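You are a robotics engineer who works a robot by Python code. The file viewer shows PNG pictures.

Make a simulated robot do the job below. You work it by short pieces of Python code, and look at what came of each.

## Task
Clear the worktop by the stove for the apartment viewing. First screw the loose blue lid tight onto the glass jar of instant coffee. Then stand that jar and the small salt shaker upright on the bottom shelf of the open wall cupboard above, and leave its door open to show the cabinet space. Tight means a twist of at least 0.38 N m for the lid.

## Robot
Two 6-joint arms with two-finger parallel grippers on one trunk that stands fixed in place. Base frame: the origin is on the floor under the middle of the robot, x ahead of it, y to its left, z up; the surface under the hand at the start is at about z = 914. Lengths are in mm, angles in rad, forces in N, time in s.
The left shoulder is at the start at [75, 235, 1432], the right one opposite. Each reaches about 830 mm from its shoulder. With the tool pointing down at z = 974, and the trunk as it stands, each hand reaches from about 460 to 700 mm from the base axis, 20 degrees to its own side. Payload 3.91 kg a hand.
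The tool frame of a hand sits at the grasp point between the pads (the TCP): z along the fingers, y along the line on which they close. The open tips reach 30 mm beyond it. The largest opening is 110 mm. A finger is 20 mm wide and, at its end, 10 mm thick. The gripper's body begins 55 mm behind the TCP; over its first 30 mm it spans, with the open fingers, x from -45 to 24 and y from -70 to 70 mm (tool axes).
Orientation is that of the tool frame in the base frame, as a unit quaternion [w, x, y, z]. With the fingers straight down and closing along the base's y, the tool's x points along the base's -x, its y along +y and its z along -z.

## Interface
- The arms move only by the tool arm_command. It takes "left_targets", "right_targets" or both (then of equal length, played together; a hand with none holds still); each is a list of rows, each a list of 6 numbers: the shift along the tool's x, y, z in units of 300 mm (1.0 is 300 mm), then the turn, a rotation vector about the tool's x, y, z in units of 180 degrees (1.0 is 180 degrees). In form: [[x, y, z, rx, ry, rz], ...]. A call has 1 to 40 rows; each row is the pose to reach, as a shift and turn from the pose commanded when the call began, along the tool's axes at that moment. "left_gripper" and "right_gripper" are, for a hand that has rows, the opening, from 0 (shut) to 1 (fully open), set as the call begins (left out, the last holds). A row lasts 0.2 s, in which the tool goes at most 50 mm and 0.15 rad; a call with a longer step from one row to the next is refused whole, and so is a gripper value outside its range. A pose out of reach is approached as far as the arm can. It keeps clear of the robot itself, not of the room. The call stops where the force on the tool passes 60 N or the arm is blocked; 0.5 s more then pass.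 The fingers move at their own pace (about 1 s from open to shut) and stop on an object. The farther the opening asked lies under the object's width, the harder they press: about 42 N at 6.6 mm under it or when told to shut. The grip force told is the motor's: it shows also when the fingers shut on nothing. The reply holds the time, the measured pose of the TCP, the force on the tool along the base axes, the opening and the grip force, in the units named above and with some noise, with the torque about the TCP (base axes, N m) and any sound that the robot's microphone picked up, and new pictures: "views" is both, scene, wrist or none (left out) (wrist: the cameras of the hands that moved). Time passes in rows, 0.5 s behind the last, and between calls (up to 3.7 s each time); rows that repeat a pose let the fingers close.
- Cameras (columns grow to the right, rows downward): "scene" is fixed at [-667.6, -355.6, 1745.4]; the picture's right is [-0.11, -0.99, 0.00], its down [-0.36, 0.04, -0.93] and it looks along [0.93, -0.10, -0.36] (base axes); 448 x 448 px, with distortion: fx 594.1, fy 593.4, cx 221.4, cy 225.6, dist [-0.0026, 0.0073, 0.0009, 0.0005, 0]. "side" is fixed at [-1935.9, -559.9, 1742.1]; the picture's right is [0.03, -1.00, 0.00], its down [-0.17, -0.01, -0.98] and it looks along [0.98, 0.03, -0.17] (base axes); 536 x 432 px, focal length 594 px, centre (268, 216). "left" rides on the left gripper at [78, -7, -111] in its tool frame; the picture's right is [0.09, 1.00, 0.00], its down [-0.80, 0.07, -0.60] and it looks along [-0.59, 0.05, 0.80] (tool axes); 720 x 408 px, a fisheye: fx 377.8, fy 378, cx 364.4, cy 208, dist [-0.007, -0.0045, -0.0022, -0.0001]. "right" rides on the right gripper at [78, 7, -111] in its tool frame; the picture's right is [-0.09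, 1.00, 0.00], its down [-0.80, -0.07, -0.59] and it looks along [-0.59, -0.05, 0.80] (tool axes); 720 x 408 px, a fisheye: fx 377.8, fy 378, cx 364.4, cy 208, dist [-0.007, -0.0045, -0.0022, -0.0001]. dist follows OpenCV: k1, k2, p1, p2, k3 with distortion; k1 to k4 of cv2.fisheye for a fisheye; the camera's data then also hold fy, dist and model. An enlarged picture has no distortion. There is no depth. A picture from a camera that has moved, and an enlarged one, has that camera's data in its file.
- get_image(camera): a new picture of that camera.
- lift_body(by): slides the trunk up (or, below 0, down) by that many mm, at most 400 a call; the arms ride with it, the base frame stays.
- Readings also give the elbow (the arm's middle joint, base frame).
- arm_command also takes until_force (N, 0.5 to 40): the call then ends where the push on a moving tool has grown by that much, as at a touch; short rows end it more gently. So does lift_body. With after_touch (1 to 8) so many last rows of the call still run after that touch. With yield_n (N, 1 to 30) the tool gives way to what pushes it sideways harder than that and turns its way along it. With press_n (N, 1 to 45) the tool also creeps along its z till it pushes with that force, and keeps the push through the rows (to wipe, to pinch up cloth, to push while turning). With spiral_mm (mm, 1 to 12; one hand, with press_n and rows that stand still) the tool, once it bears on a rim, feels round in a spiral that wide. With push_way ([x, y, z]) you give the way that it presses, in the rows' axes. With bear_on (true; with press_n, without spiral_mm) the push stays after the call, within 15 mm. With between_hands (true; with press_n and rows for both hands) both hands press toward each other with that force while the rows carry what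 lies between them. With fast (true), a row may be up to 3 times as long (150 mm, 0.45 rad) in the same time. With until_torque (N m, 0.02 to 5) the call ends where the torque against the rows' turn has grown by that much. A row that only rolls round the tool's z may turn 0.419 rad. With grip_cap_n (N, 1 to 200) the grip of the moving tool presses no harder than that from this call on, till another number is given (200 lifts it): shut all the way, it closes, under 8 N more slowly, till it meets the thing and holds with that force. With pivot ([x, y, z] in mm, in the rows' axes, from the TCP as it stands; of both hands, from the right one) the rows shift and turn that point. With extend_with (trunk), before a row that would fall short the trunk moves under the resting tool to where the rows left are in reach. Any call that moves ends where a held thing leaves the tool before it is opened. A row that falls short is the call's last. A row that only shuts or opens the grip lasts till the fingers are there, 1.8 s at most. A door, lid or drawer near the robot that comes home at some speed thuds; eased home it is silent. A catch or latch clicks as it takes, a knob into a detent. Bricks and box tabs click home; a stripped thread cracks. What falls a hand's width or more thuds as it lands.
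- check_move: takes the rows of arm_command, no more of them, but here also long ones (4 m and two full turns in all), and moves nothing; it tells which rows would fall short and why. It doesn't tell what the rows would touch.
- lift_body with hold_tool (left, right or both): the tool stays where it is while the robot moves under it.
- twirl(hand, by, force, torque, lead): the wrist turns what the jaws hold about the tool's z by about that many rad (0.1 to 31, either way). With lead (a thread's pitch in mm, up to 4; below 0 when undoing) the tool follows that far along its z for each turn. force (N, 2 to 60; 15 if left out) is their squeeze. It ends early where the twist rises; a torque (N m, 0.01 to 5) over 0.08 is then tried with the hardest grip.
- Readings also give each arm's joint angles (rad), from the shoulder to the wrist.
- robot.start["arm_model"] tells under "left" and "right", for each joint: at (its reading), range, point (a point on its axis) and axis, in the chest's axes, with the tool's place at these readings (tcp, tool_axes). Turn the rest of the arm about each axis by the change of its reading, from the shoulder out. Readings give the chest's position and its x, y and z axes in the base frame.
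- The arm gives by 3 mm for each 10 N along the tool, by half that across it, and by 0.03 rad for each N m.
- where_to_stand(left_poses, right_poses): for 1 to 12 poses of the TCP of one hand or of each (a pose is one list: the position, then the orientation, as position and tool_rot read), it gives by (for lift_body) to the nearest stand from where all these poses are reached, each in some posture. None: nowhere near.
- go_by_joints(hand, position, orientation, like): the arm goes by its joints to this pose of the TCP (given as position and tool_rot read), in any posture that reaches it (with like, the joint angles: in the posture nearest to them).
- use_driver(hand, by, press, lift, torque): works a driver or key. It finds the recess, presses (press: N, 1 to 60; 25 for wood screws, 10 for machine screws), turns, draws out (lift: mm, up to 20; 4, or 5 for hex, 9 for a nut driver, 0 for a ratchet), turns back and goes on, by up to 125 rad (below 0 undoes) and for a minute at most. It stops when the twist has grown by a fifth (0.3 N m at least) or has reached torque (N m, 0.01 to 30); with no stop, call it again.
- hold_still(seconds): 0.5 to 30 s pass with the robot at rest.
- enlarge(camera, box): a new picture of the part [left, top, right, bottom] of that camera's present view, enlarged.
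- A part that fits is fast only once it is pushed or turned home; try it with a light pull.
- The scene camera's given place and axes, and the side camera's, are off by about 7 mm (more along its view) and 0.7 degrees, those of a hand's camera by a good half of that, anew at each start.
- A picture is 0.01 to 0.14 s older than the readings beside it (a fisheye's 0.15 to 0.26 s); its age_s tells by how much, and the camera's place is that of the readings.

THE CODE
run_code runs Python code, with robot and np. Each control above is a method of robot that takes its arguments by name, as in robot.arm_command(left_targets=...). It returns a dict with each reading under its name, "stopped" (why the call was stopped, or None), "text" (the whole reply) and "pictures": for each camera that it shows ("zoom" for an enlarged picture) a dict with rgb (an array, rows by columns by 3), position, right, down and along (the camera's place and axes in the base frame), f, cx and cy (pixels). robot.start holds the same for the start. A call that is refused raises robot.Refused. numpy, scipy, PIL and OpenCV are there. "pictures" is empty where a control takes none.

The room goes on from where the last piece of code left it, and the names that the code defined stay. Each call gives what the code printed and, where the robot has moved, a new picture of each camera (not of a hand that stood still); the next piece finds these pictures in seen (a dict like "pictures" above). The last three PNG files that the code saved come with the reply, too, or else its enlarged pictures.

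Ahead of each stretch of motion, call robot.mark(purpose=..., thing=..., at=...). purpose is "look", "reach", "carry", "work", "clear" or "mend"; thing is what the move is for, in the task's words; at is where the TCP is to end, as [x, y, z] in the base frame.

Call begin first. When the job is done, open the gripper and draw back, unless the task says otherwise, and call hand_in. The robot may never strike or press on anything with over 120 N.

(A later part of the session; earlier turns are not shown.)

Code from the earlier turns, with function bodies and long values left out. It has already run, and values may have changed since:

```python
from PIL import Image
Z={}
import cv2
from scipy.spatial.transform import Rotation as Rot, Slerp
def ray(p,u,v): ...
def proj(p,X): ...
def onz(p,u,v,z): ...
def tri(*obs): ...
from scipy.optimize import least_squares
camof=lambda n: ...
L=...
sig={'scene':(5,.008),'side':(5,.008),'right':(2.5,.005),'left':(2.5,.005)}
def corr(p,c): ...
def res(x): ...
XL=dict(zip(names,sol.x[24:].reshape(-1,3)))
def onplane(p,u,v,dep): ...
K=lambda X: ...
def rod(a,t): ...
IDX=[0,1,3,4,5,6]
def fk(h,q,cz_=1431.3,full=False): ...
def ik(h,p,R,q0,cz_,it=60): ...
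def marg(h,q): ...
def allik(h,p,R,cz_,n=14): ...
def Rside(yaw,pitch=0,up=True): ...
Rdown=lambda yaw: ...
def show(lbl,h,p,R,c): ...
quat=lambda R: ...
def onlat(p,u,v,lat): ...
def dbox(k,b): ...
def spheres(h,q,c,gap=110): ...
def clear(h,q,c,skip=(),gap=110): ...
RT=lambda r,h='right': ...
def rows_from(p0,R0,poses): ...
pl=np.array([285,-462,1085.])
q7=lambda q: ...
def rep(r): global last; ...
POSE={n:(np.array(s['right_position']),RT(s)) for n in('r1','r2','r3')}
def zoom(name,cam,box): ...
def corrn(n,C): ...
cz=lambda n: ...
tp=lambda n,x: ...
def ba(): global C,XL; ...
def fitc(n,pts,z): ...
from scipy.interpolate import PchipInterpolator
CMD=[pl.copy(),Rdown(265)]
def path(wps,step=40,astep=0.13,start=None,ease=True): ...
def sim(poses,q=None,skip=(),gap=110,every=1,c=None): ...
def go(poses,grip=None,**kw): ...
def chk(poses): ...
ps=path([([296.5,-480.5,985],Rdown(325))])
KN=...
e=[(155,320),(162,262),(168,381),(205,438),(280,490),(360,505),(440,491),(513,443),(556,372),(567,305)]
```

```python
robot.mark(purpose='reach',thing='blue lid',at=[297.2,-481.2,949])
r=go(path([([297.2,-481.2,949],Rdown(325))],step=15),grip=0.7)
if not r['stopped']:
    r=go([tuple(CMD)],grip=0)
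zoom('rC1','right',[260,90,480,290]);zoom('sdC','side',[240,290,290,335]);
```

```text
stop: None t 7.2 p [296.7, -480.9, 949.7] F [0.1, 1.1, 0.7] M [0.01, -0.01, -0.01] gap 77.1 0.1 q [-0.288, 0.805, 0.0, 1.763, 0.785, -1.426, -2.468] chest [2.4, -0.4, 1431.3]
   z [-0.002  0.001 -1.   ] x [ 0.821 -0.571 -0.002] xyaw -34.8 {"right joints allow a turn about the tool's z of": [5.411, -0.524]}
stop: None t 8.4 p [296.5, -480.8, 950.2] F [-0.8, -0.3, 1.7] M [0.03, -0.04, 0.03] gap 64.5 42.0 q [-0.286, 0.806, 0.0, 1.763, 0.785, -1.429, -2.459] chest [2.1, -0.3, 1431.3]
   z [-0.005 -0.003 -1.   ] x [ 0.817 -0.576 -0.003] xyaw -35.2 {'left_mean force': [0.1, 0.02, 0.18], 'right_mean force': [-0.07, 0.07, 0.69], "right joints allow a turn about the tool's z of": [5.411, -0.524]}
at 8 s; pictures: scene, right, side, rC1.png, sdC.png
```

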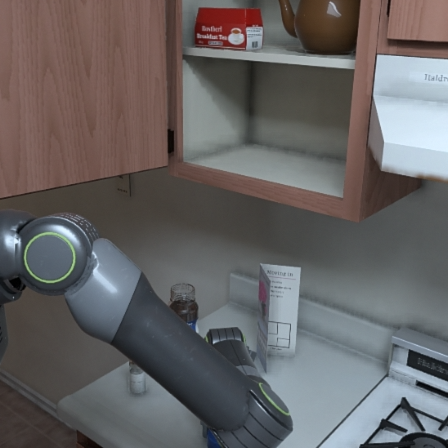

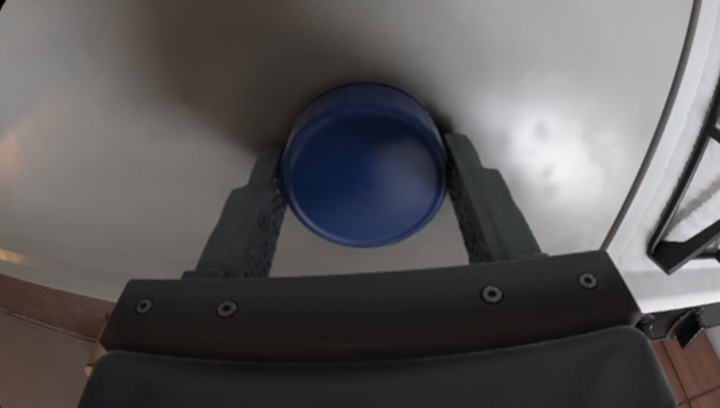

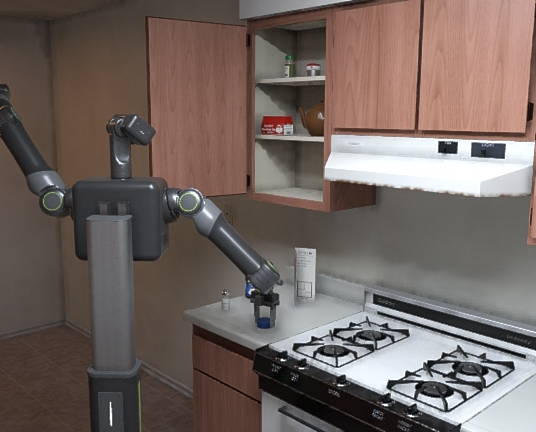

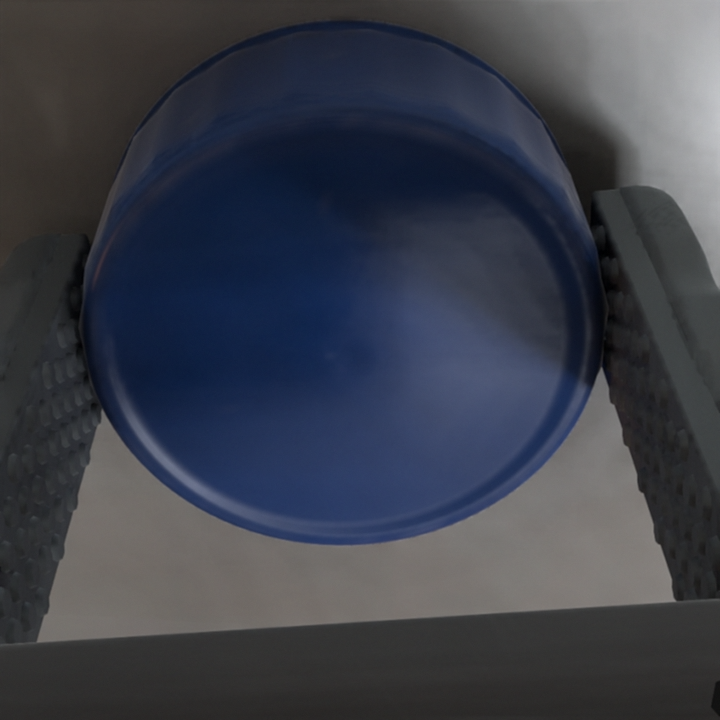

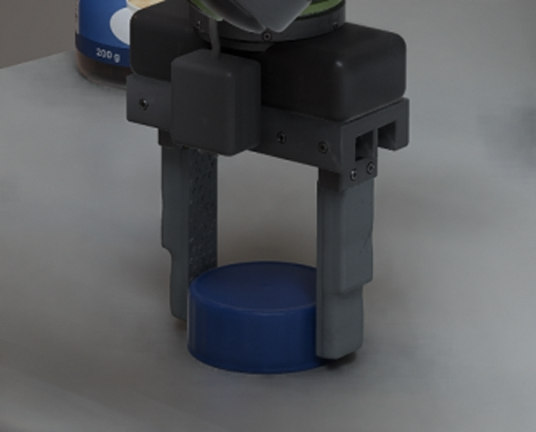

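```python
def fit_tool(n,pts,zt):
    p,R=POSE[n];P=[]
    for u,v in pts:
        o,d=ray(cz(n),u,v);o=R.T@(o-p);d=R.T@d;P.append((o+d*(zt-o[2])/d[2])[:2])
    P=np.array(P);f=least_squares(lambda x:np.linalg.norm(P-x[:2],axis=1)-x[2],[*P.mean(0),30]);return f.x,np.abs(f.fun).max()
for zt in(12,14,16):print(zt,fit_tool('rC1',[(80,325),(101,405),(160,480),(250,531),(345,545),(440,530),(530,474),(590,390),(607,305)],zt))
for zt in(36,38):print(zt,fit_tool('rC1',[(128,145),(180,85),(260,35),(345,20),(430,35),(500,78),(545,125)],zt))
RY=lambda a:Rot.from_rotvec([0,np.radians(a),0]).as_matrix()
ps=path([([312,-478,990],Rdown(325)),([440,-455,1060],RY(-5)@Rdown(325)),([580,-431,1121],RY(-7)@Rdown(325)),([662.7,-417.4,1121],Rdown(325))])
sim(ps,gap=64);chk(ps)
```

```text
12 (array([ 1.25 , -1.795, 30.768]), np.float64(0.3616880733177936))
14 (array([-0.028, -1.901, 31.3  ]), np.float64(0.36793793587696655))
16 (array([-1.305, -2.007, 31.832]), np.float64(0.3741878095001141))
36 (array([ 1.08 , -1.742, 31.387]), np.float64(0.3622774044911523))
38 (array([ 0.02 , -1.828, 31.837]), np.float64(0.36746232295039505))
0 [ 302. -480.  968.] [-0.29  0.85  1.81  0.83 -1.45 -2.42]  0.56 [('counter', 24, 'finger'), ('stove', 105, 'finger')]
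1 [ 322. -476. 1001.] [-0.25  0.91  1.87  0.88 -1.51 -2.36]  0.5 [('counter', 57, 'finger'), ('leaf', 120, 'cam')]
2 [ 354. -470. 1023.] [-0.15  0.91  1.86  0.89 -1.57 -2.34]  0.44 [('counter', 78, 'finger'), ('leaf', 103, 'cam')]
3 [ 390. -464. 1039.] [-0.04  0.87  1.83  0.87 -1.64 -2.34]  0.37 [('leaf', 84, 'cam'), ('counter', 93, 'finger')]
4 [ 426. -458. 1053.] [ 0.07  0.83  1.78  0.84 -1.7  -2.36]  0.31 [('leaf', 66, 'cam'), ('shk', 97, 'finger')]
5 [ 460. -451. 1071.] [ 0.18  0.79  1.72  0.81 -1.76 -2.38]  0.25 [('leaf', 53, 'cam'), ('shk', 91, 'finger')]
6 [ 494. -446. 1091.] [ 0.3   0.76  1.66  0.77 -1.82 -2.4 ]  0.19 [('leaf', 50, 'cam'), ('jar', 78, 'finger')]
7 [ 529. -440. 1109.] [ 0.41  0.71  1.57  0.72 -1.86 -2.43]  0.15 [('jar', 44, 'finger'), ('leaf', 63, 'cam')]
8 [ 566. -433. 1120.] [ 0.52  0.66  1.45  0.65 -1.86 -2.48]  0.15 [('jar', 20, 'finger'), ('bottom', 48, 'fore')]
9 [ 604. -427. 1121.] [ 0.66  0.6   1.25  0.56 -1.85 -2.55]  0.15 [('jar', 13, 'finger'), ('bottom', 29, 'fore')]
10 [ 643. -421. 1121.] [ 0.82  0.54  0.97  0.46 -1.81 -2.63]  0.2 [('jar', 12, 'finger'), ('bottom', 19, 'fore')]
11 [ 663. -417. 1121.] [ 0.92  0.51  0.79  0.41 -1.76 -2.68]  0.25 [('jar', 11, 'finger'), ('sideL', 19, 'fore')]
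every row is in reach
at 8 s; pictures: scene, side
```

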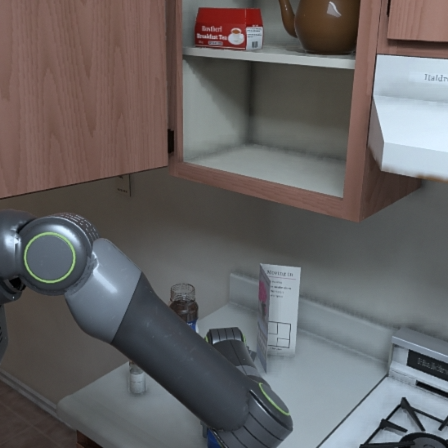

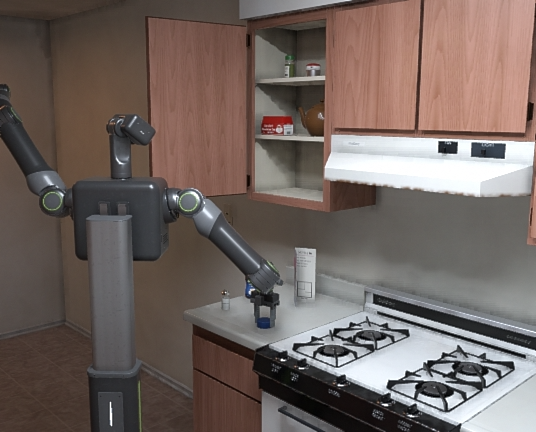

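```python
ps=path([([312,-478,990],Rdown(325)),([440,-452,1060],RY(-4)@Rdown(325)),([596,-427,1122],RY(-5)@Rdown(325))],step=36)
robot.mark(purpose='carry',thing='blue lid',at=[662.7,-417.4,1100])
r=go(ps)
zoom('rD1','right',[170,0,480,270]);zoom('sdD','side',[215,180,325,300]);zoom('scD','scene',[120,140,290,330]);
```

```text
stop: None t 11.8 p [597.3, -427.4, 1122.4] F [0.6, 0.7, 0.1] M [0.01, 0.01, -0.02] gap 63.7 39.6 q [0.632, 0.611, 0.0, 1.295, 0.583, -1.862, -2.534] chest [6.1, 0.2, 1430.8]
   z [ 0.09   0.005 -0.996] x [ 0.818 -0.571  0.071] xyaw -35.0 {"right joints allow a turn about the tool's z of": [5.411, -0.349]}
at 12 s; pictures: scene, right, side, rD1.png, sdD.png, scD.png
```

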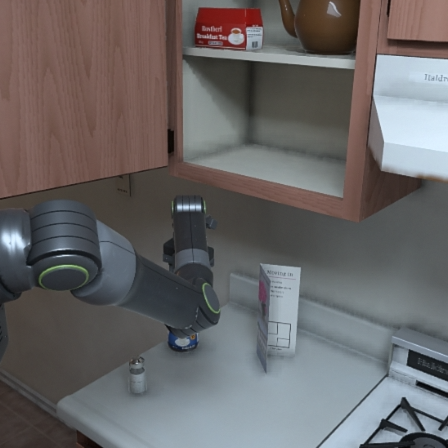

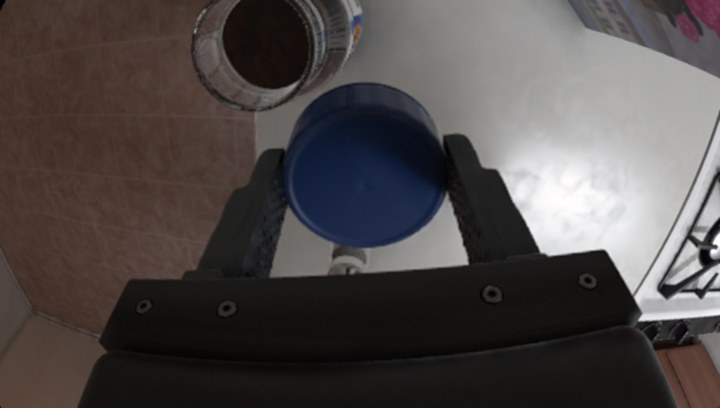

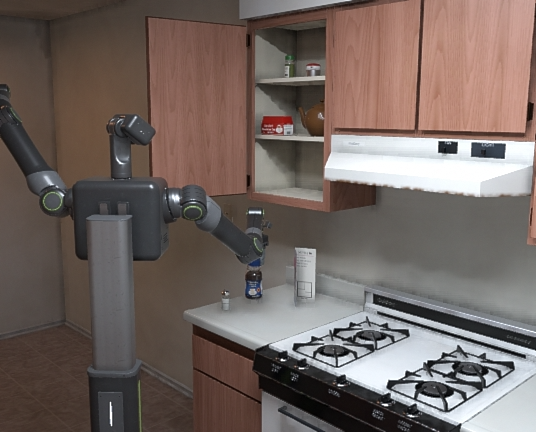

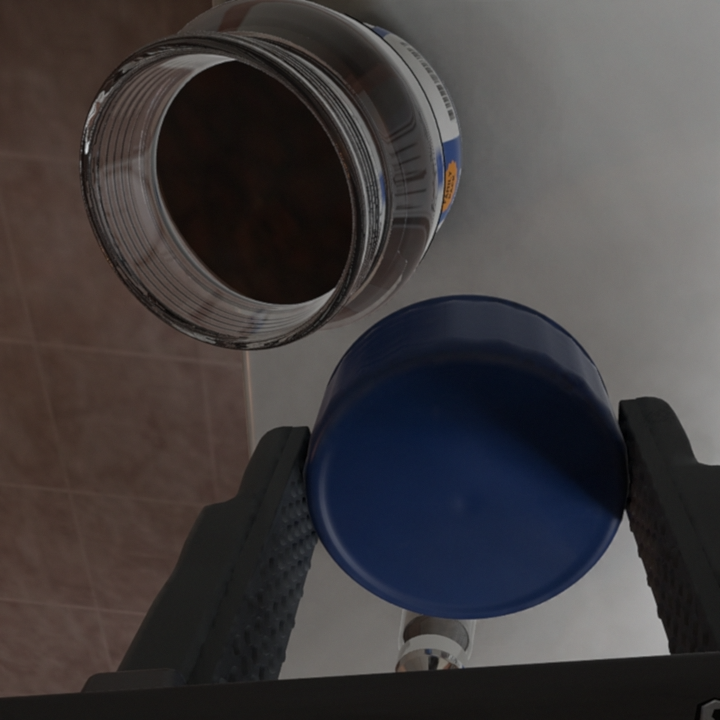

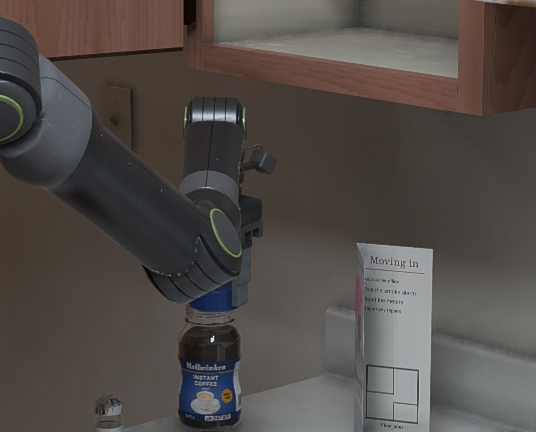

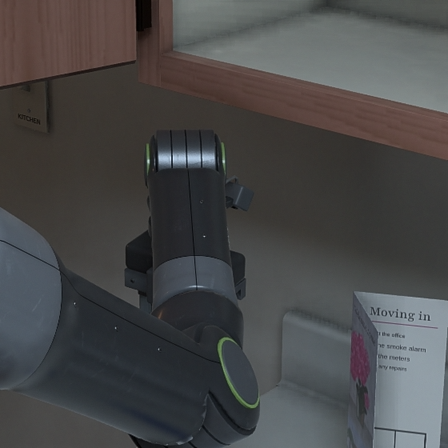

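```python
rim=[(80,170),(86,118),(108,78),(145,49),(190,37),(240,45),(290,75),(335,125),(361,185),(364,240),(348,293),(310,333),(255,350),(200,339),(150,308),(110,262),(88,215)]
for z in(1070,1073,1076,1079):print(z,fitc('rD1',rim,z))
for zt in(12,14,16):print(zt,fit_tool('rD1',[(305,480),(318,537),(352,582),(405,610),(470,618),(530,607),(585,572),(620,520),(628,465)],zt))
def tool_pt(n,u,v,zt):
    p,R=POSE[n];o,d=ray(cz(n),u,v);o=R.T@(o-p);d=R.T@d;return o+d*(zt-o[2])/d[2]
print(tool_pt('rD1',308,427,30),tool_pt('rD1',619,401,30),tool_pt('rD1',464,504,14))
print(tool_pt('rB1',38,367,30),tool_pt('rB1',682,313,30))
w=tp('sdD',[0,0,-190]);print(w)
for n,u,v in[('sdD',214,96),('scD',186,129)]:
    o,d=ray(cz(n),u,v);print(np.linalg.norm(np.cross(w-o,d)),proj(cz(n),w))
print(proj(cz('sdD'),[tp('sdD',[0,0,37]),XL['jar']]))
zoom('sdD2','side',[238,248,272,282]);
```

```text
1070 (array([ 666.631, -414.831,   29.619]), np.float64(0.432008576873546))
1073 (array([ 666.23 , -415.926,   29.07 ]), np.float64(0.42399811483622685))
1076 (array([ 665.829, -417.022,   28.52 ]), np.float64(0.4159876528326585))
1079 (array([ 665.427, -418.118,   27.971]), np.float64(0.4079771907535843))
12 (array([-0.915, -0.43 , 30.886]), np.float64(0.42042341527504234))
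14 (array([-2.184, -0.522, 31.415]), np.float64(0.4276148311427299))
16 (array([-3.453, -0.615, 31.943]), np.float64(0.43480625781279514))
[  8.262 -32.283  30.   ] [ 8.257 31.822 30.   ] [-3.323 -0.945 14.   ]
[  9.38  -43.694  30.   ] [ 9.6  43.91 30.  ]
[ 580.266 -428.423 1311.632]
33.69942226048939 [[216.105 124.108]]
32.96671338270717 [[185.388 164.37 ]]
[[215.245 303.262]
 [209.986 298.042]]
at 12 s; pictures: sdD2.png
```

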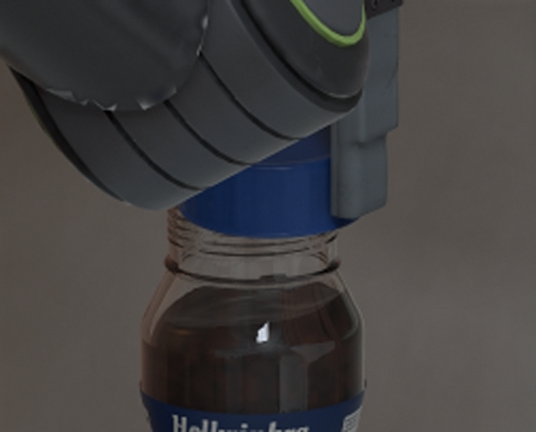

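```python
def camR(p):return np.stack([p['right'],p['down'],p['along']],1)
for n in('r1','rA','rA1','rA2','rA3','rB1','rC1','rD1'):
    p,R=POSE[n];print(n,R.T@(Z[n]['position']-p),R.T@Z[n]['along'],R.T@Z[n]['right'],Z[n]['position'])
a5=np.radians(5);Rz5=rod([0,0,1],a5)
TC=Rz5@np.array([78.6,0,-111.3]);RC=Rz5@np.array([[0,-0.8047,-0.5937],[1,0,0],[0,-0.5937,0.8047]])
def pose_of(p):
    R=Rot.from_matrix(camR(p)@RC.T).as_matrix();return p['position']-R@TC,R
for grp,ref in((('r1','r2','r3','sc2','sd2'),'r1'),(('rA1','rA2','rA3','scA','sdA'),'rA1'),(('rB1','scB','sdB'),'rB1'),(('rC1','sdC'),'rC1'),(('rD1','sdD','scD','sdD2'),'rD1')):
    print(ref,pose_of(Z[ref])[0],POSE[ref][0])
    for n in grp: POSE[n]=pose_of(Z[n] if n[0]=='r' else Z[ref])
L['stk']+=[('rD1',450,186)]
c_,_=fitc('rD1',rim,1076);uv=proj(cz('rD1'),[c_[0],c_[1],1076])[0];L['jar']+=[('rD1',*uv)]
ba()
for z in(1073,1076):print(z,fitc('rD1',rim,z))
lidE=[(305,480),(318,537),(352,582),(405,610),(470,618),(530,607),(585,572),(620,520),(628,465)]
for zt in(12,14,16):print(zt,fit_tool('rD1',lidE,zt))
for zt in(36,38):print(zt,fit_tool('rC1',[(128,145),(180,85),(260,35),(345,20),(430,35),(500,78),(545,125)],zt))
print(tool_pt('rD1',308,427,30),tool_pt('rD1',619,401,30),tool_pt('rD1',464,504,13))
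```

```text
r1 [  78.6      6.323 -111.588] [-0.592 -0.056  0.804] [-0.088  0.996  0.004] [ 236.2 -435.  1740.3]
rA [  79.897    7.402 -112.4  ] [-0.595 -0.051  0.802] [-0.087  0.996 -0.001] [ 270.6 -540.5 1197.2]
rA1 [  79.897    7.402 -112.4  ] [-0.595 -0.051  0.802] [-0.087  0.996 -0.001] [ 270.6 -540.5 1197.2]
rA2 [  79.897    7.402 -112.4  ] [-0.595 -0.051  0.802] [-0.087  0.996 -0.001] [ 270.6 -540.5 1197.2]
rA3 [  79.897    7.402 -112.4  ] [-0.595 -0.051  0.802] [-0.087  0.996 -0.001] [ 270.6 -540.5 1197.2]
rB1 [  79.024    7.708 -111.246] [-0.591 -0.05   0.805] [-0.086  0.996 -0.001] [ 357.5 -531.6 1095.4]
rC1 [  79.713    6.455 -110.277] [-0.593 -0.054  0.803] [-0.089  0.996  0.001] [ 358.5 -531.7 1060.3]
rD1 [  77.826    7.1   -111.458] [-0.591 -0.048  0.806] [-0.087  0.996 -0.004] [ 646.9 -478.3 1238.5]
r1 [ 314.528 -442.144 1629.037] [ 314.8 -441.1 1628.7]
rA1 [ 284.507 -462.662 1086.234] [ 285.2 -461.6 1084.8]
rB1 [ 296.867 -481.393  984.186] [ 296.8 -480.1  984.3]
rC1 [ 297.875 -480.918  949.343] [ 296.5 -480.8  950.2]
rD1 [ 596.596 -427.795 1122.377] [ 597.3 -427.4 1122.4]
{'scene': array([14.753, -8.465, -1.97 , -0.017, -0.002,  0.004]), 'side': array([-1.487,  4.082,  4.042, -0.008, -0.001, -0.002]), 'right': array([-3.206, -0.823,  6.079, -0.002,  0.004,  0.003]), 'left': array([-0.159,  0.183,  0.205, -0.001, -0.002, -0.   ])} 30.4800341894114
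jar [ 666.016 -418.042 1075.069] [0.1, 0.3, 1.5, 3.3, 0.3]
shk [ 487.305 -308.026 1000.893] [0.8, 0.7, 0.7, 0.9]
lid [ 297.256 -482.35   938.762] [1.0, 0.4, 2.7, 1.1, 1.9, 0.3, 0.6, 0.1, 0.1]
cbr [ 337.592 -728.07  1366.037] [0.5, 0.6, 1.1]
obr [ 362.317 -702.194 1401.515] [0.9, 0.2, 0.7]
lfb [ 524.849 -608.711  914.435] [0.5, 0.7, 1.2, 3.0]
lff [ 617.816 -599.685 1160.306] [0.1, 0.2, 0.3]
door [ 402.879  -18.341 1383.795] [0.4, 1.8]
stk [ 636.039 -441.453  957.212] [0.2, 0.5, 1.0, 0.9, 0.3]
cup [ 626.363 -415.107  960.149] [0.3, 0.5, 0.5, 0.7]
[0.1, 0.4, 2.2, 1.8, 1.8, 0.8, 0.7, 0.6, 0.7, 0.3, 0.4, 0.7, 0.5, 0.8]
1073 (array([ 666.523, -417.049,   29.201]), np.float64(0.40632251166754685))
1076 (array([ 666.123, -418.156,   28.651]), np.float64(0.3986684323994254))
12 (array([-0.05, -0.37, 31.06]), np.float64(0.4496322056425335))
14 (array([-1.332, -0.479, 31.59 ]), np.float64(0.4573037088697838))
16 (array([-2.614, -0.588, 32.119]), np.float64(0.4649752297831995))
36 (array([ 0.091, -0.198, 31.726]), np.float64(0.3671540971955096))
38 (array([-0.971, -0.287, 32.175]), np.float64(0.3723538226390879))
[  9.266 -32.411  30.   ] [ 9.254 31.989 30.   ] [-1.735 -0.774 13.   ]
at 12 s; pictures: none, as the robot has not moved
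```

```python
def zoom(name,cam,box):
    r=robot.enlarge(camera=cam,box=box)
    p=r['pictures']['zoom']; Z[name]=p
    POSE[name]=pose_of(p) if cam=='right' else (np.array(last['right_position']),RT(last))
    Image.fromarray(p['rgb']).save(name+'.png')
    return p
robot.mark(purpose='carry',thing='blue lid',at=[666,-417.7,1100])
r=go(path([([665.8,-417.7,1120],Rdown(327))],step=20))
zoom('rE1','right',[250,0,480,260]);zoom('sdE','side',[230,245,280,303]);zoom('scE','scene',[145,255,225,356]);print(POSE['rE1'][0])
```

```text
stop: None t 14.2 p [666.9, -418.3, 1120.5] F [0.3, 0.2, -0.3] M [0.0, 0.0, -0.01] gap 63.7 39.7 q [0.93, 0.511, 0.0, 0.759, 0.403, -1.742, -2.716] chest [6.3, 0.2, 1430.8]
   z [ 0.001 -0.004 -1.   ] x [ 0.839 -0.545  0.003] xyaw -33.0 {"right joints allow a turn about the tool's z of": [5.585, -0.175]}
[ 666.168 -418.486 1120.363]
at 14 s; pictures: scene, right, side, rE1.png, sdE.png, scE.png
```

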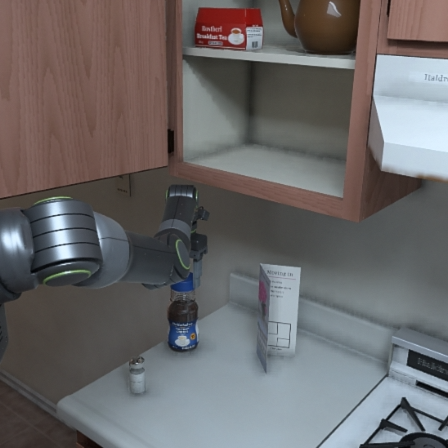

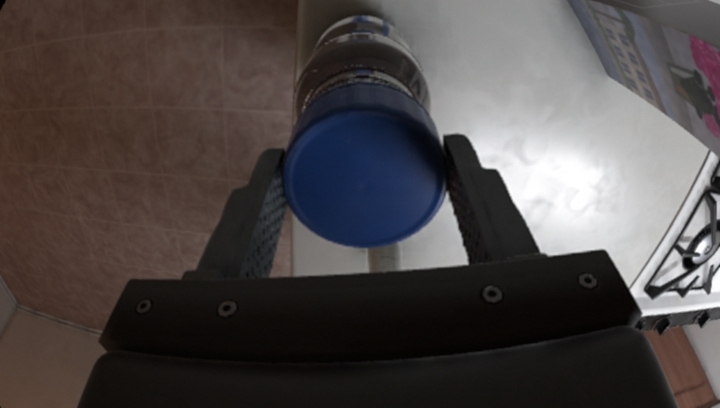

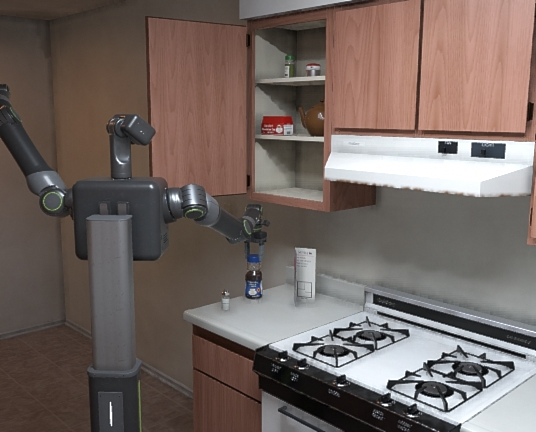

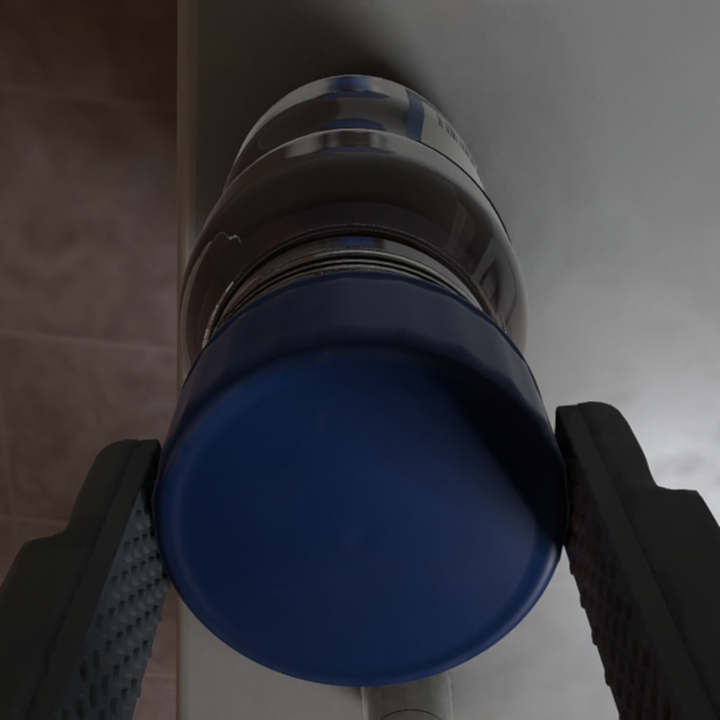

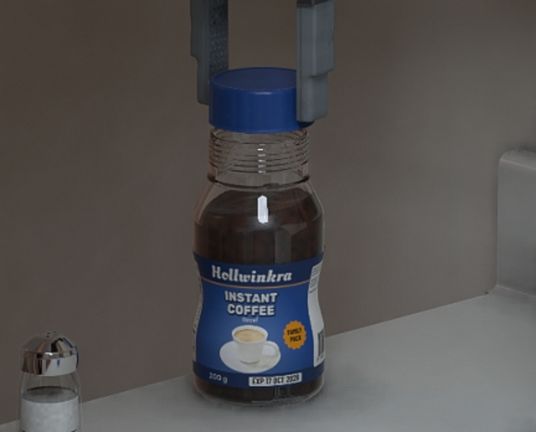

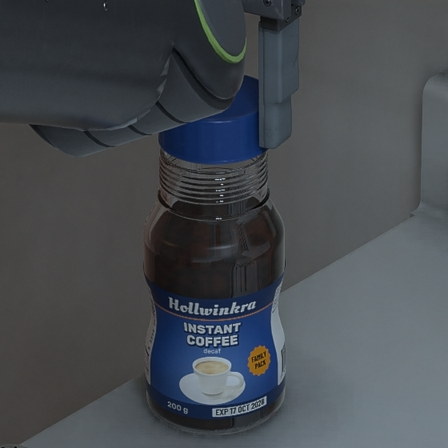

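```python
for z in(918,925):print(z,fitc('rE1',[(240,152),(262,116),(290,92),(325,78),(358,74),(390,80),(420,96),(450,123),(471,155)],z))
for z in(1025,1030,1035):print(z,fitc('rE1',[(180,300),(195,240),(240,172),(290,141),(355,128),(420,143),(480,190),(515,250),(528,320)],z))
robot.mark(purpose='carry',thing='blue lid',at=[665.6,-417.5,1095])
r=go(path([([665.6,-417.5,1112],Rdown(327)),([665.6,-417.5,1088],Rdown(327))],step=2.5,ease=False),until_force=5)
print(r['text'])
zoom('sdF','side',[230,245,280,303]);zoom('scF','scene',[145,255,225,356]);
```

```text
918 (array([ 664.768, -416.285,   40.121]), np.float64(0.3729168986665101))
925 (array([ 666.158, -417.38 ,   39.208]), np.float64(0.36443097647165246))
1025 (array([ 669.017, -419.333,   38.209]), np.float64(0.6707091992849428))
1030 (array([ 670.434, -420.455,   37.257]), np.float64(0.6539930830424794))
1035 (array([ 671.851, -421.578,   36.304]), np.float64(0.6372769660793196))
stop: stopped in row 6 (right hand): the force on the tool changed by as much as was asked; the commanded pose now lies on the row's line, as far along as the tool got t 15.8 p [666.8, -418.5, 1112.9] F [0.4, 0.6, 0.4] M [0.01, -0.02, -0.02] gap 63.7 38.6 q [0.925, 0.506, 0.0, 0.749, 0.401, -1.726, -2.717] chest [6.7, 0.1, 1431.3]
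   z [ 0.001 -0.002 -1.   ] x [ 0.839 -0.545  0.002] xyaw -33.0 {"right joints allow a turn about the tool's z of": [5.585, -0.175], 'stopped in row 6 (right hand)': "the force on the tool changed by as much as was asked; the commanded pose now lies on the row's line, as far along as the tool got"}
clock: 15.8
left_position: [396.6, 563.6, 1626.0]
left_tool_rot: [0.0, 0.001, 1.0, 0.0]
left_contact_force: [-0.6, 0.6, -0.4]
left_moment: [-0.02, 0.01, -0.01]
left_finger_gap: 110.2
left_grasp_force: 0.0
left_joint angles: [-0.246, 2.539, 0.0, 0.885, -0.614, 1.902, 2.695]
left_elbow: [150.1, 433.9, 1710.2]
right_position: [666.8, -418.5, 1112.9]
right_tool_rot: [0.001, 0.959, -0.284, 0.001]
right_contact_force: [0.4, 0.6, 0.4]
right_moment: [0.01, -0.02, -0.02]
right_finger_gap: 63.7
right_grasp_force: 38.6
right_joint angles: [0.925, 0.506, 0.0, 0.749, 0.401, -1.726, -2.717]
right_elbow: [376.0, -368.1, 1275.7]
right joints allow a turn about the tool's z of: [5.585, -0.175]
trunk travel left (down, up): [-927.0, 13.0]
chest position: [6.7, 0.1, 1431.3]
chest axes: [[1.0, 0.0, -0.0044], [0.0, 1.0, -0.0004], [0.0044, 0.0004, 1.0]]
stopped in row 6 (right hand): the force on the tool changed by as much as was asked; the commanded pose now lies on the row's line, as far along as the tool got
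at 16 s; pictures: scene, right, side, sdF.png, scF.png
```

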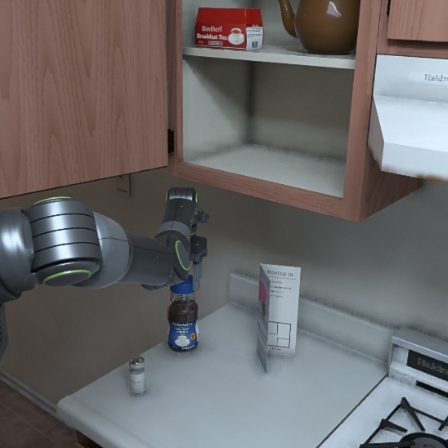

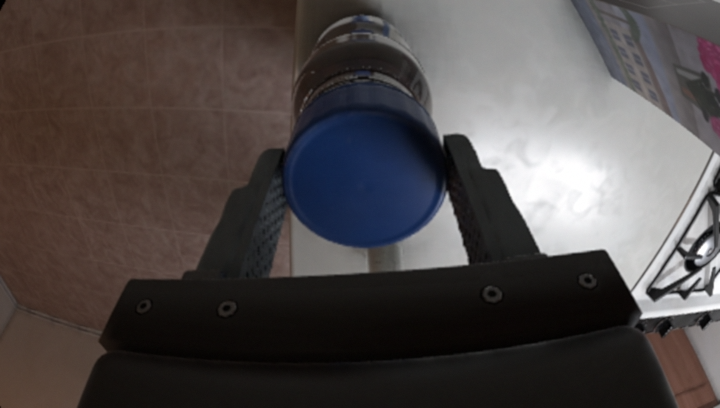

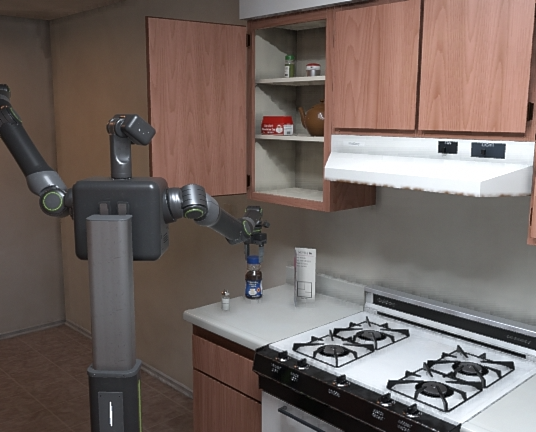

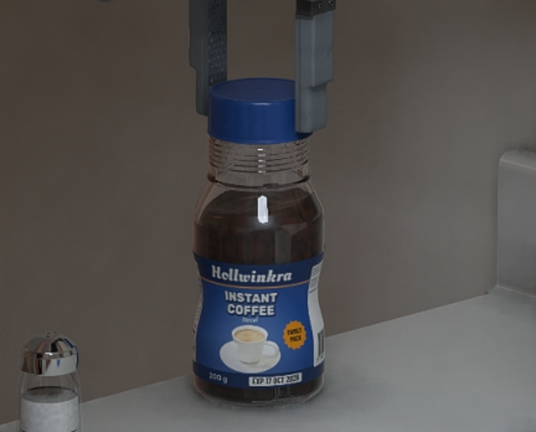

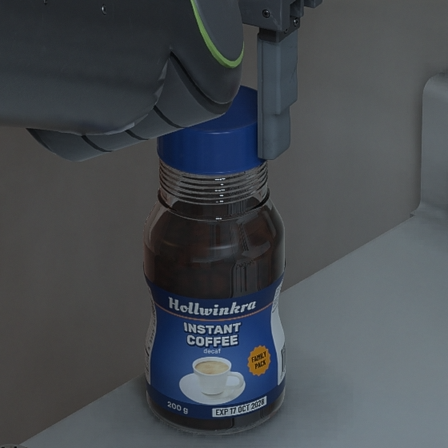

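```python
zoom('sdF2','side',[243,253,266,273]);zoom('scF2','scene',[165,275,201,311]);zoom('rF1','right',[275,0,450,160]);print(POSE['rF1'])
```

```text
(array([ 666.166, -418.118, 1114.42 ]), array([[ 0.838, -0.545, -0.001],
       [-0.545, -0.838, -0.003],
       [ 0.001,  0.003, -1.   ]]))
at 16 s; pictures: sdF2.png, scF2.png, rF1.png
```

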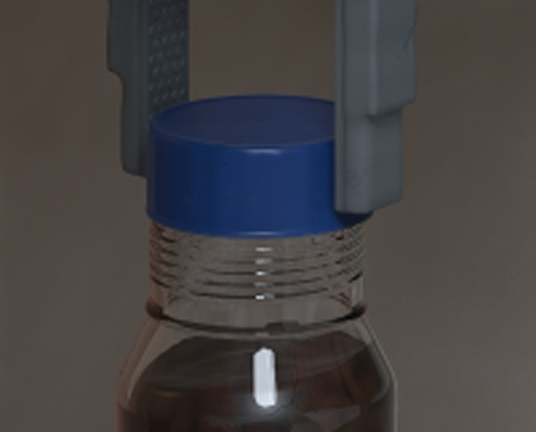

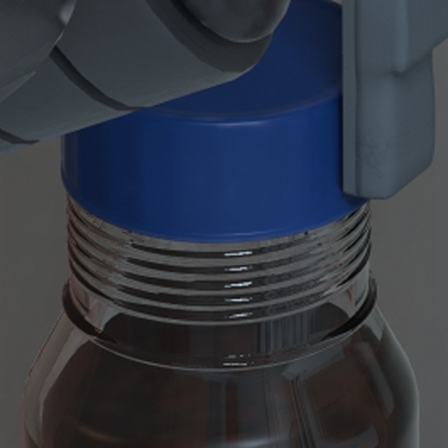

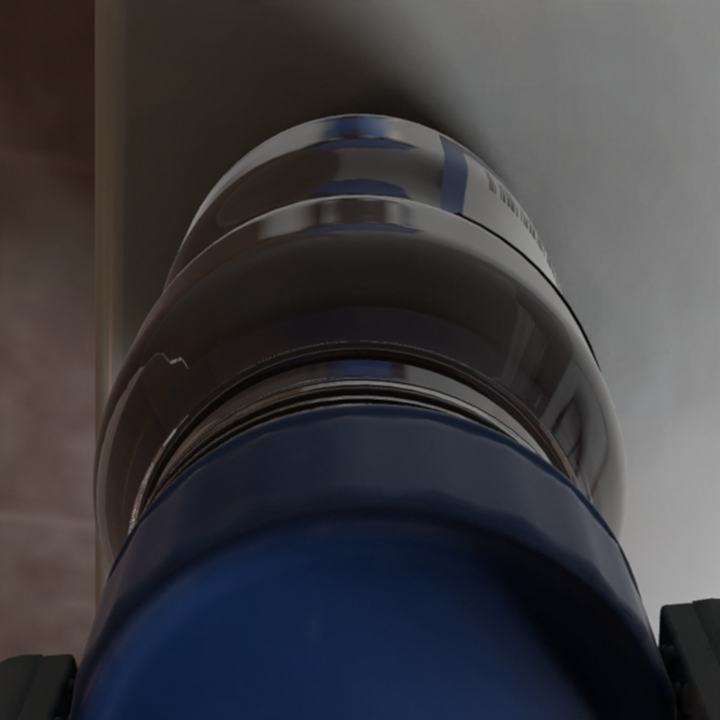

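```python
n='rF1'
print('lid',fit_tool(n,[(130,540),(190,470),(270,420),(365,403),(460,418),(540,457),(605,520)],37))
im=(np.clip((Z[n]['rgb']/255.)**0.6,0,1)*255).astype(np.uint8).copy()
th=np.radians(np.arange(-100,101,4))
for r_,zt,col in((31.1,66.5,(255,0,0)),(32,37,(0,255,0)),(29.7,56,(255,255,0))):
    for uv in proj(cz(n),[tp(n,[r_*np.cos(t)-0.4,r_*np.sin(t)-0.3,zt]) for t in th]): cv2.circle(im,tuple(int(round(a)) for a in uv),1,col,-1)
Image.fromarray(im[280:620,80:660]).resize((1160,680),Image.LANCZOS).save('ov.png')
print(tool_pt(n,360,342,66.5),tool_pt(n,360,350,66.5),tool_pt(n,365,403,37))
```

```text
lid (array([ 0.188,  0.037, 31.437]), np.float64(0.21137872615025444))
[29.991  1.283 66.5  ] [29.056  1.195 66.5  ] [31.649  2.043 37.   ]
at 16 s; pictures: ov.png
```

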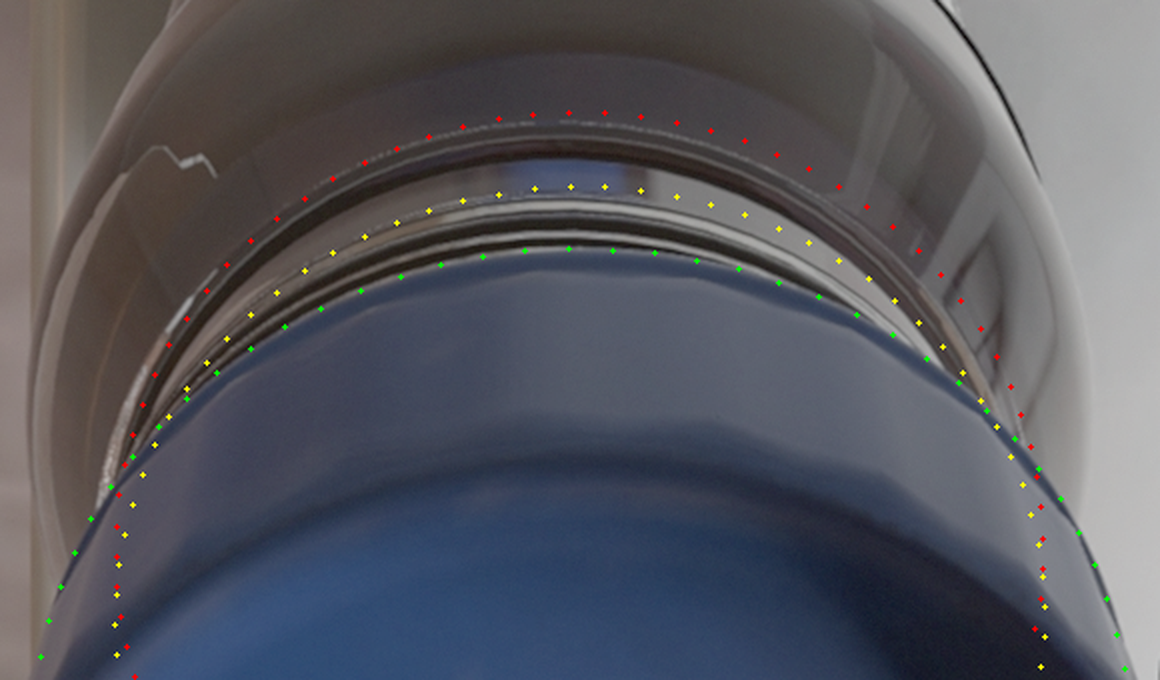

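```python
robot.mark(purpose='carry',thing='blue lid',at=[666.6,-417,1097])
rows=[[-0.6/300,-1.3/300,z/300,0,0,0] for z in(0,1,2.5,5,7.5,10,12.5,15,17.5,20,22.5,25)]
r=robot.arm_command(right_targets=rows,until_force=7);rep(r)
zoom('sdG2','side',[243,253,266,273]);zoom('scG2','scene',[165,275,201,311]);zoom('rG1','right',[275,0,450,160]);print(POSE['rG1'][0])
```

```text
stop: stopped in row 12 (right hand): the force on the tool changed by as much as was asked; the commanded pose now lies on the row's line, as far along as the tool got t 18.9 p [668.0, -417.7, 1093.3] F [-0.4, 1.0, 2.5] M [0.14, 0.06, -0.03] gap 63.7 39.2 q [0.923, 0.494, 0.0, 0.689, 0.396, -1.669, -2.731] chest [6.4, 0.1, 1431.3]
   z [-0.002  0.001 -1.   ] x [ 0.838 -0.546 -0.002] xyaw -33.1 {"right joints allow a turn about the tool's z of": [5.76, -0.175], 'stopped in row 12 (right hand)': "the force on the tool changed by as much as was asked; the commanded pose now lies on the row's line, as far along as the tool got"}
[ 666.86  -417.728 1094.324]
at 19 s; pictures: scene, right, side, sdG2.png, scG2.png, rG1.png
```

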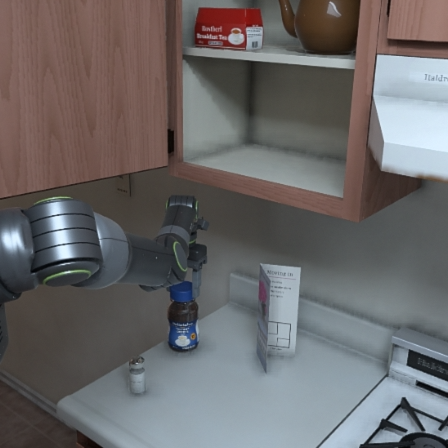

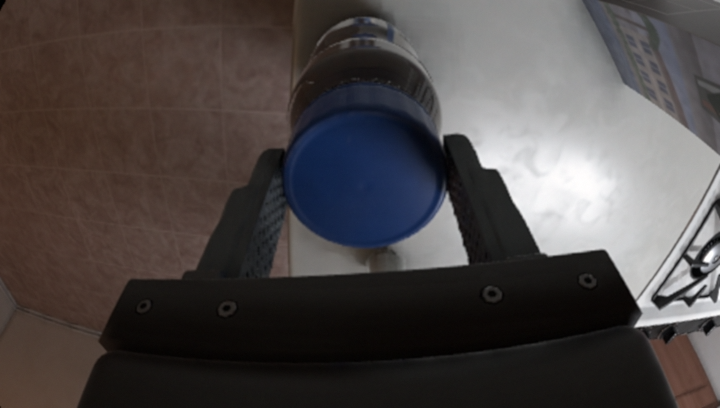

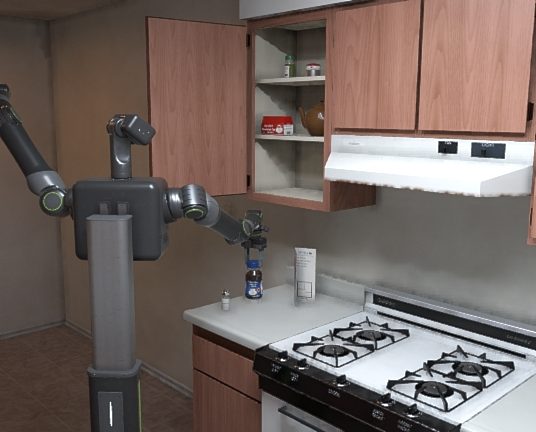

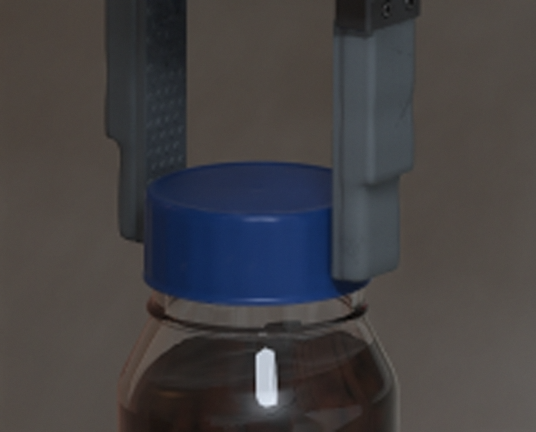

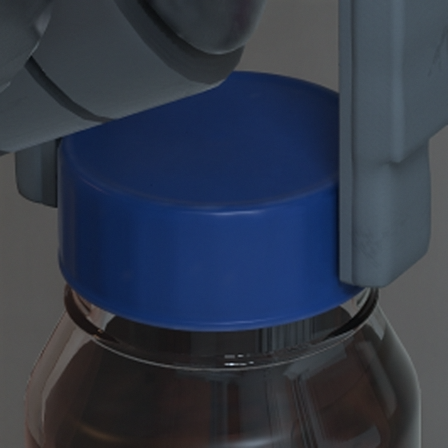

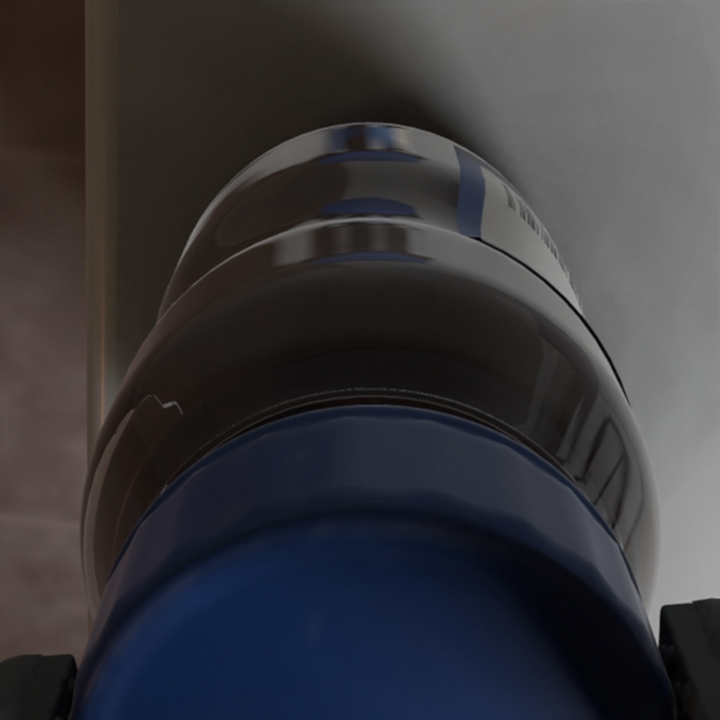

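```python
robot.mark(purpose='work',thing='blue lid',at=[667,-417.5,1090])
rows=[[0,0,0,0,0,a/np.pi] for a in np.r_[0,0.1,np.arange(0.3,5.11,0.2)]]
r=robot.arm_command(right_targets=rows,press_n=12,until_torque=0.16);rep(r)
zoom('sdH2','side',[243,253,266,273]);zoom('scH','scene',[145,255,225,356]);zoom('rH1','right',[275,0,450,160]);print(POSE['rH1'][0])
```

```text
stop: stopped in row 27 (right hand): the torque grew by the amount asked; the commanded pose is now the measured one t 25.7 p [666.8, -415.6, 1091.3] F [-1.0, -0.5, 3.0] M [0.01, 0.01, -0.03] gap 63.7 38.9 q [0.927, 0.489, 0.0, 0.674, 0.389, -1.665, 2.157] chest [6.1, 0.8, 1430.6]
   z [-0.009  0.001 -1.   ] x [ 0.686  0.727 -0.006] xyaw 46.7 {"right joints allow a turn about the tool's z of": [0.873, -5.061], 'stopped in row 27 (right hand)': 'the torque grew by the amount asked; the commanded pose is now the measured one'}
[ 665.836 -416.312 1091.655]
at 26 s; pictures: scene, right, side, sdH2.png, scH.png, rH1.png
```

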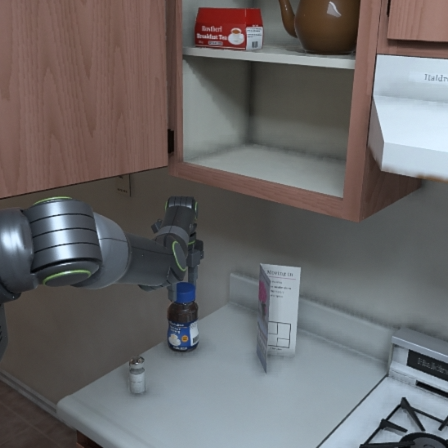

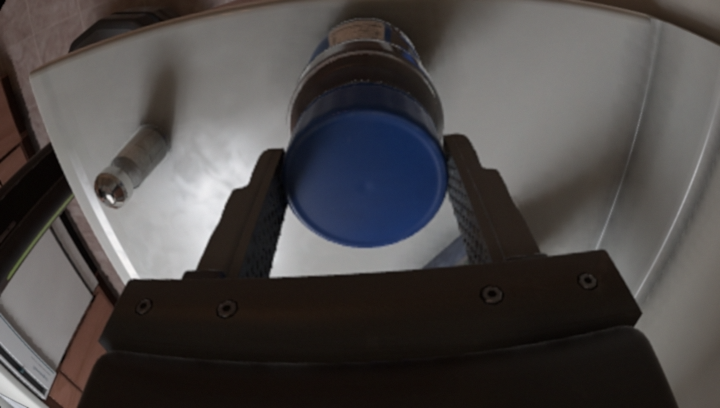

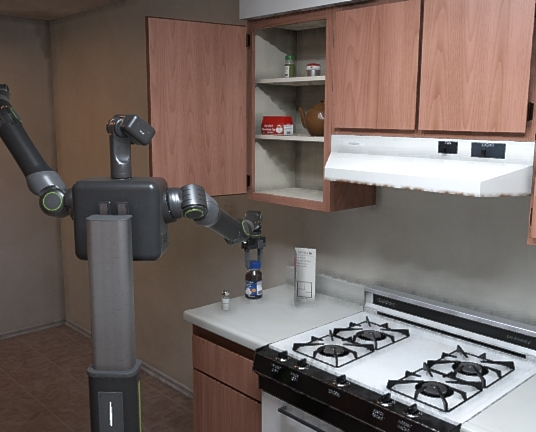

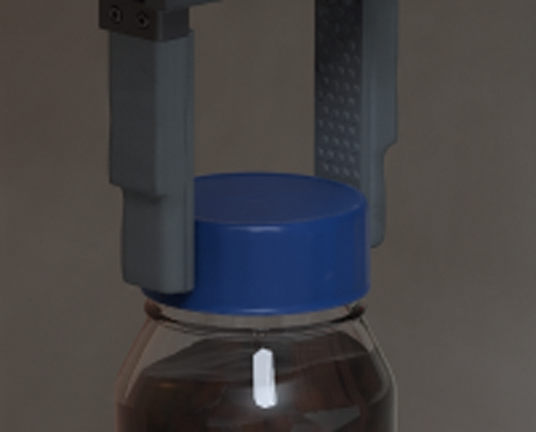

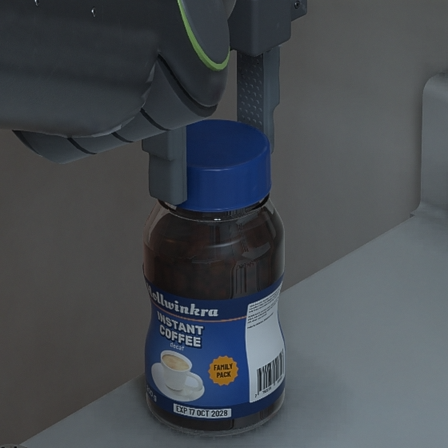

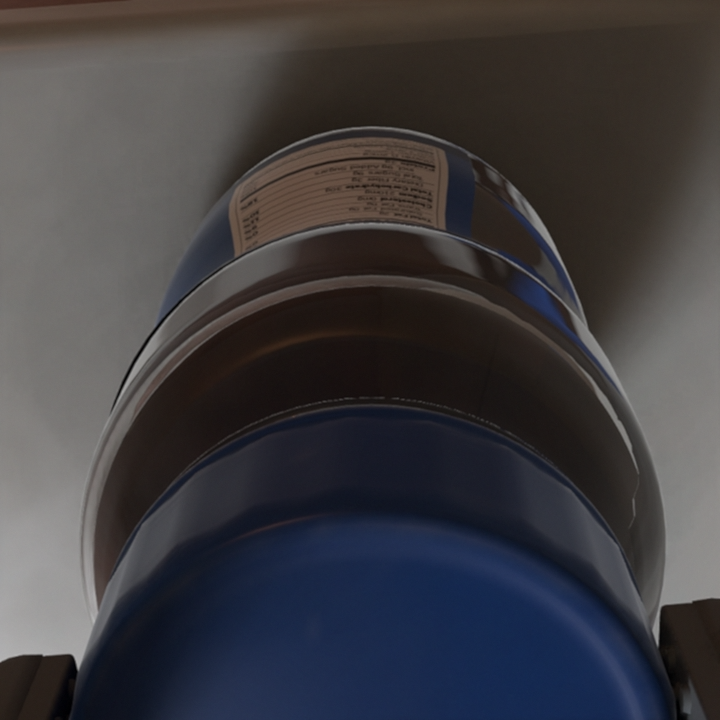

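```python
robot.mark(purpose='work',thing='blue lid',at=[666.5,-416,1090])
rows=[[0,0,0,0,0,a/np.pi] for a in np.r_[0,0,0,0,np.arange(0.03,0.72,0.04)]]
r=robot.arm_command(right_targets=rows,press_n=44,until_torque=0.5,bear_on=True);rep(r)
zoom('sdI2','side',[243,253,266,273]);zoom('scI','scene',[145,255,225,356]);zoom('rI1','right',[275,0,450,160]);print(POSE['rI1'][0])
```

```text
stop: None t 32.4 p [669.8, -415.8, 1090.4] F [-0.4, 1.5, 42.5] M [0.11, 0.18, 0.49] gap 63.7 38.7 q [0.962, 0.485, 0.0, 0.579, 0.382, -1.593, 2.815] chest [-1.2, 5.0, 1431.9]
   z [ 0.014 -0.001 -1.   ] x [0.991 0.134 0.014] xyaw 7.7 {'right_still pressing with': 44, "right joints allow a turn about the tool's z of": [0.175, -5.76]}
[ 668.032 -415.413 1091.851]
at 32 s; pictures: scene, right, left, side, sdI2.png, scI.png, rI1.png
```

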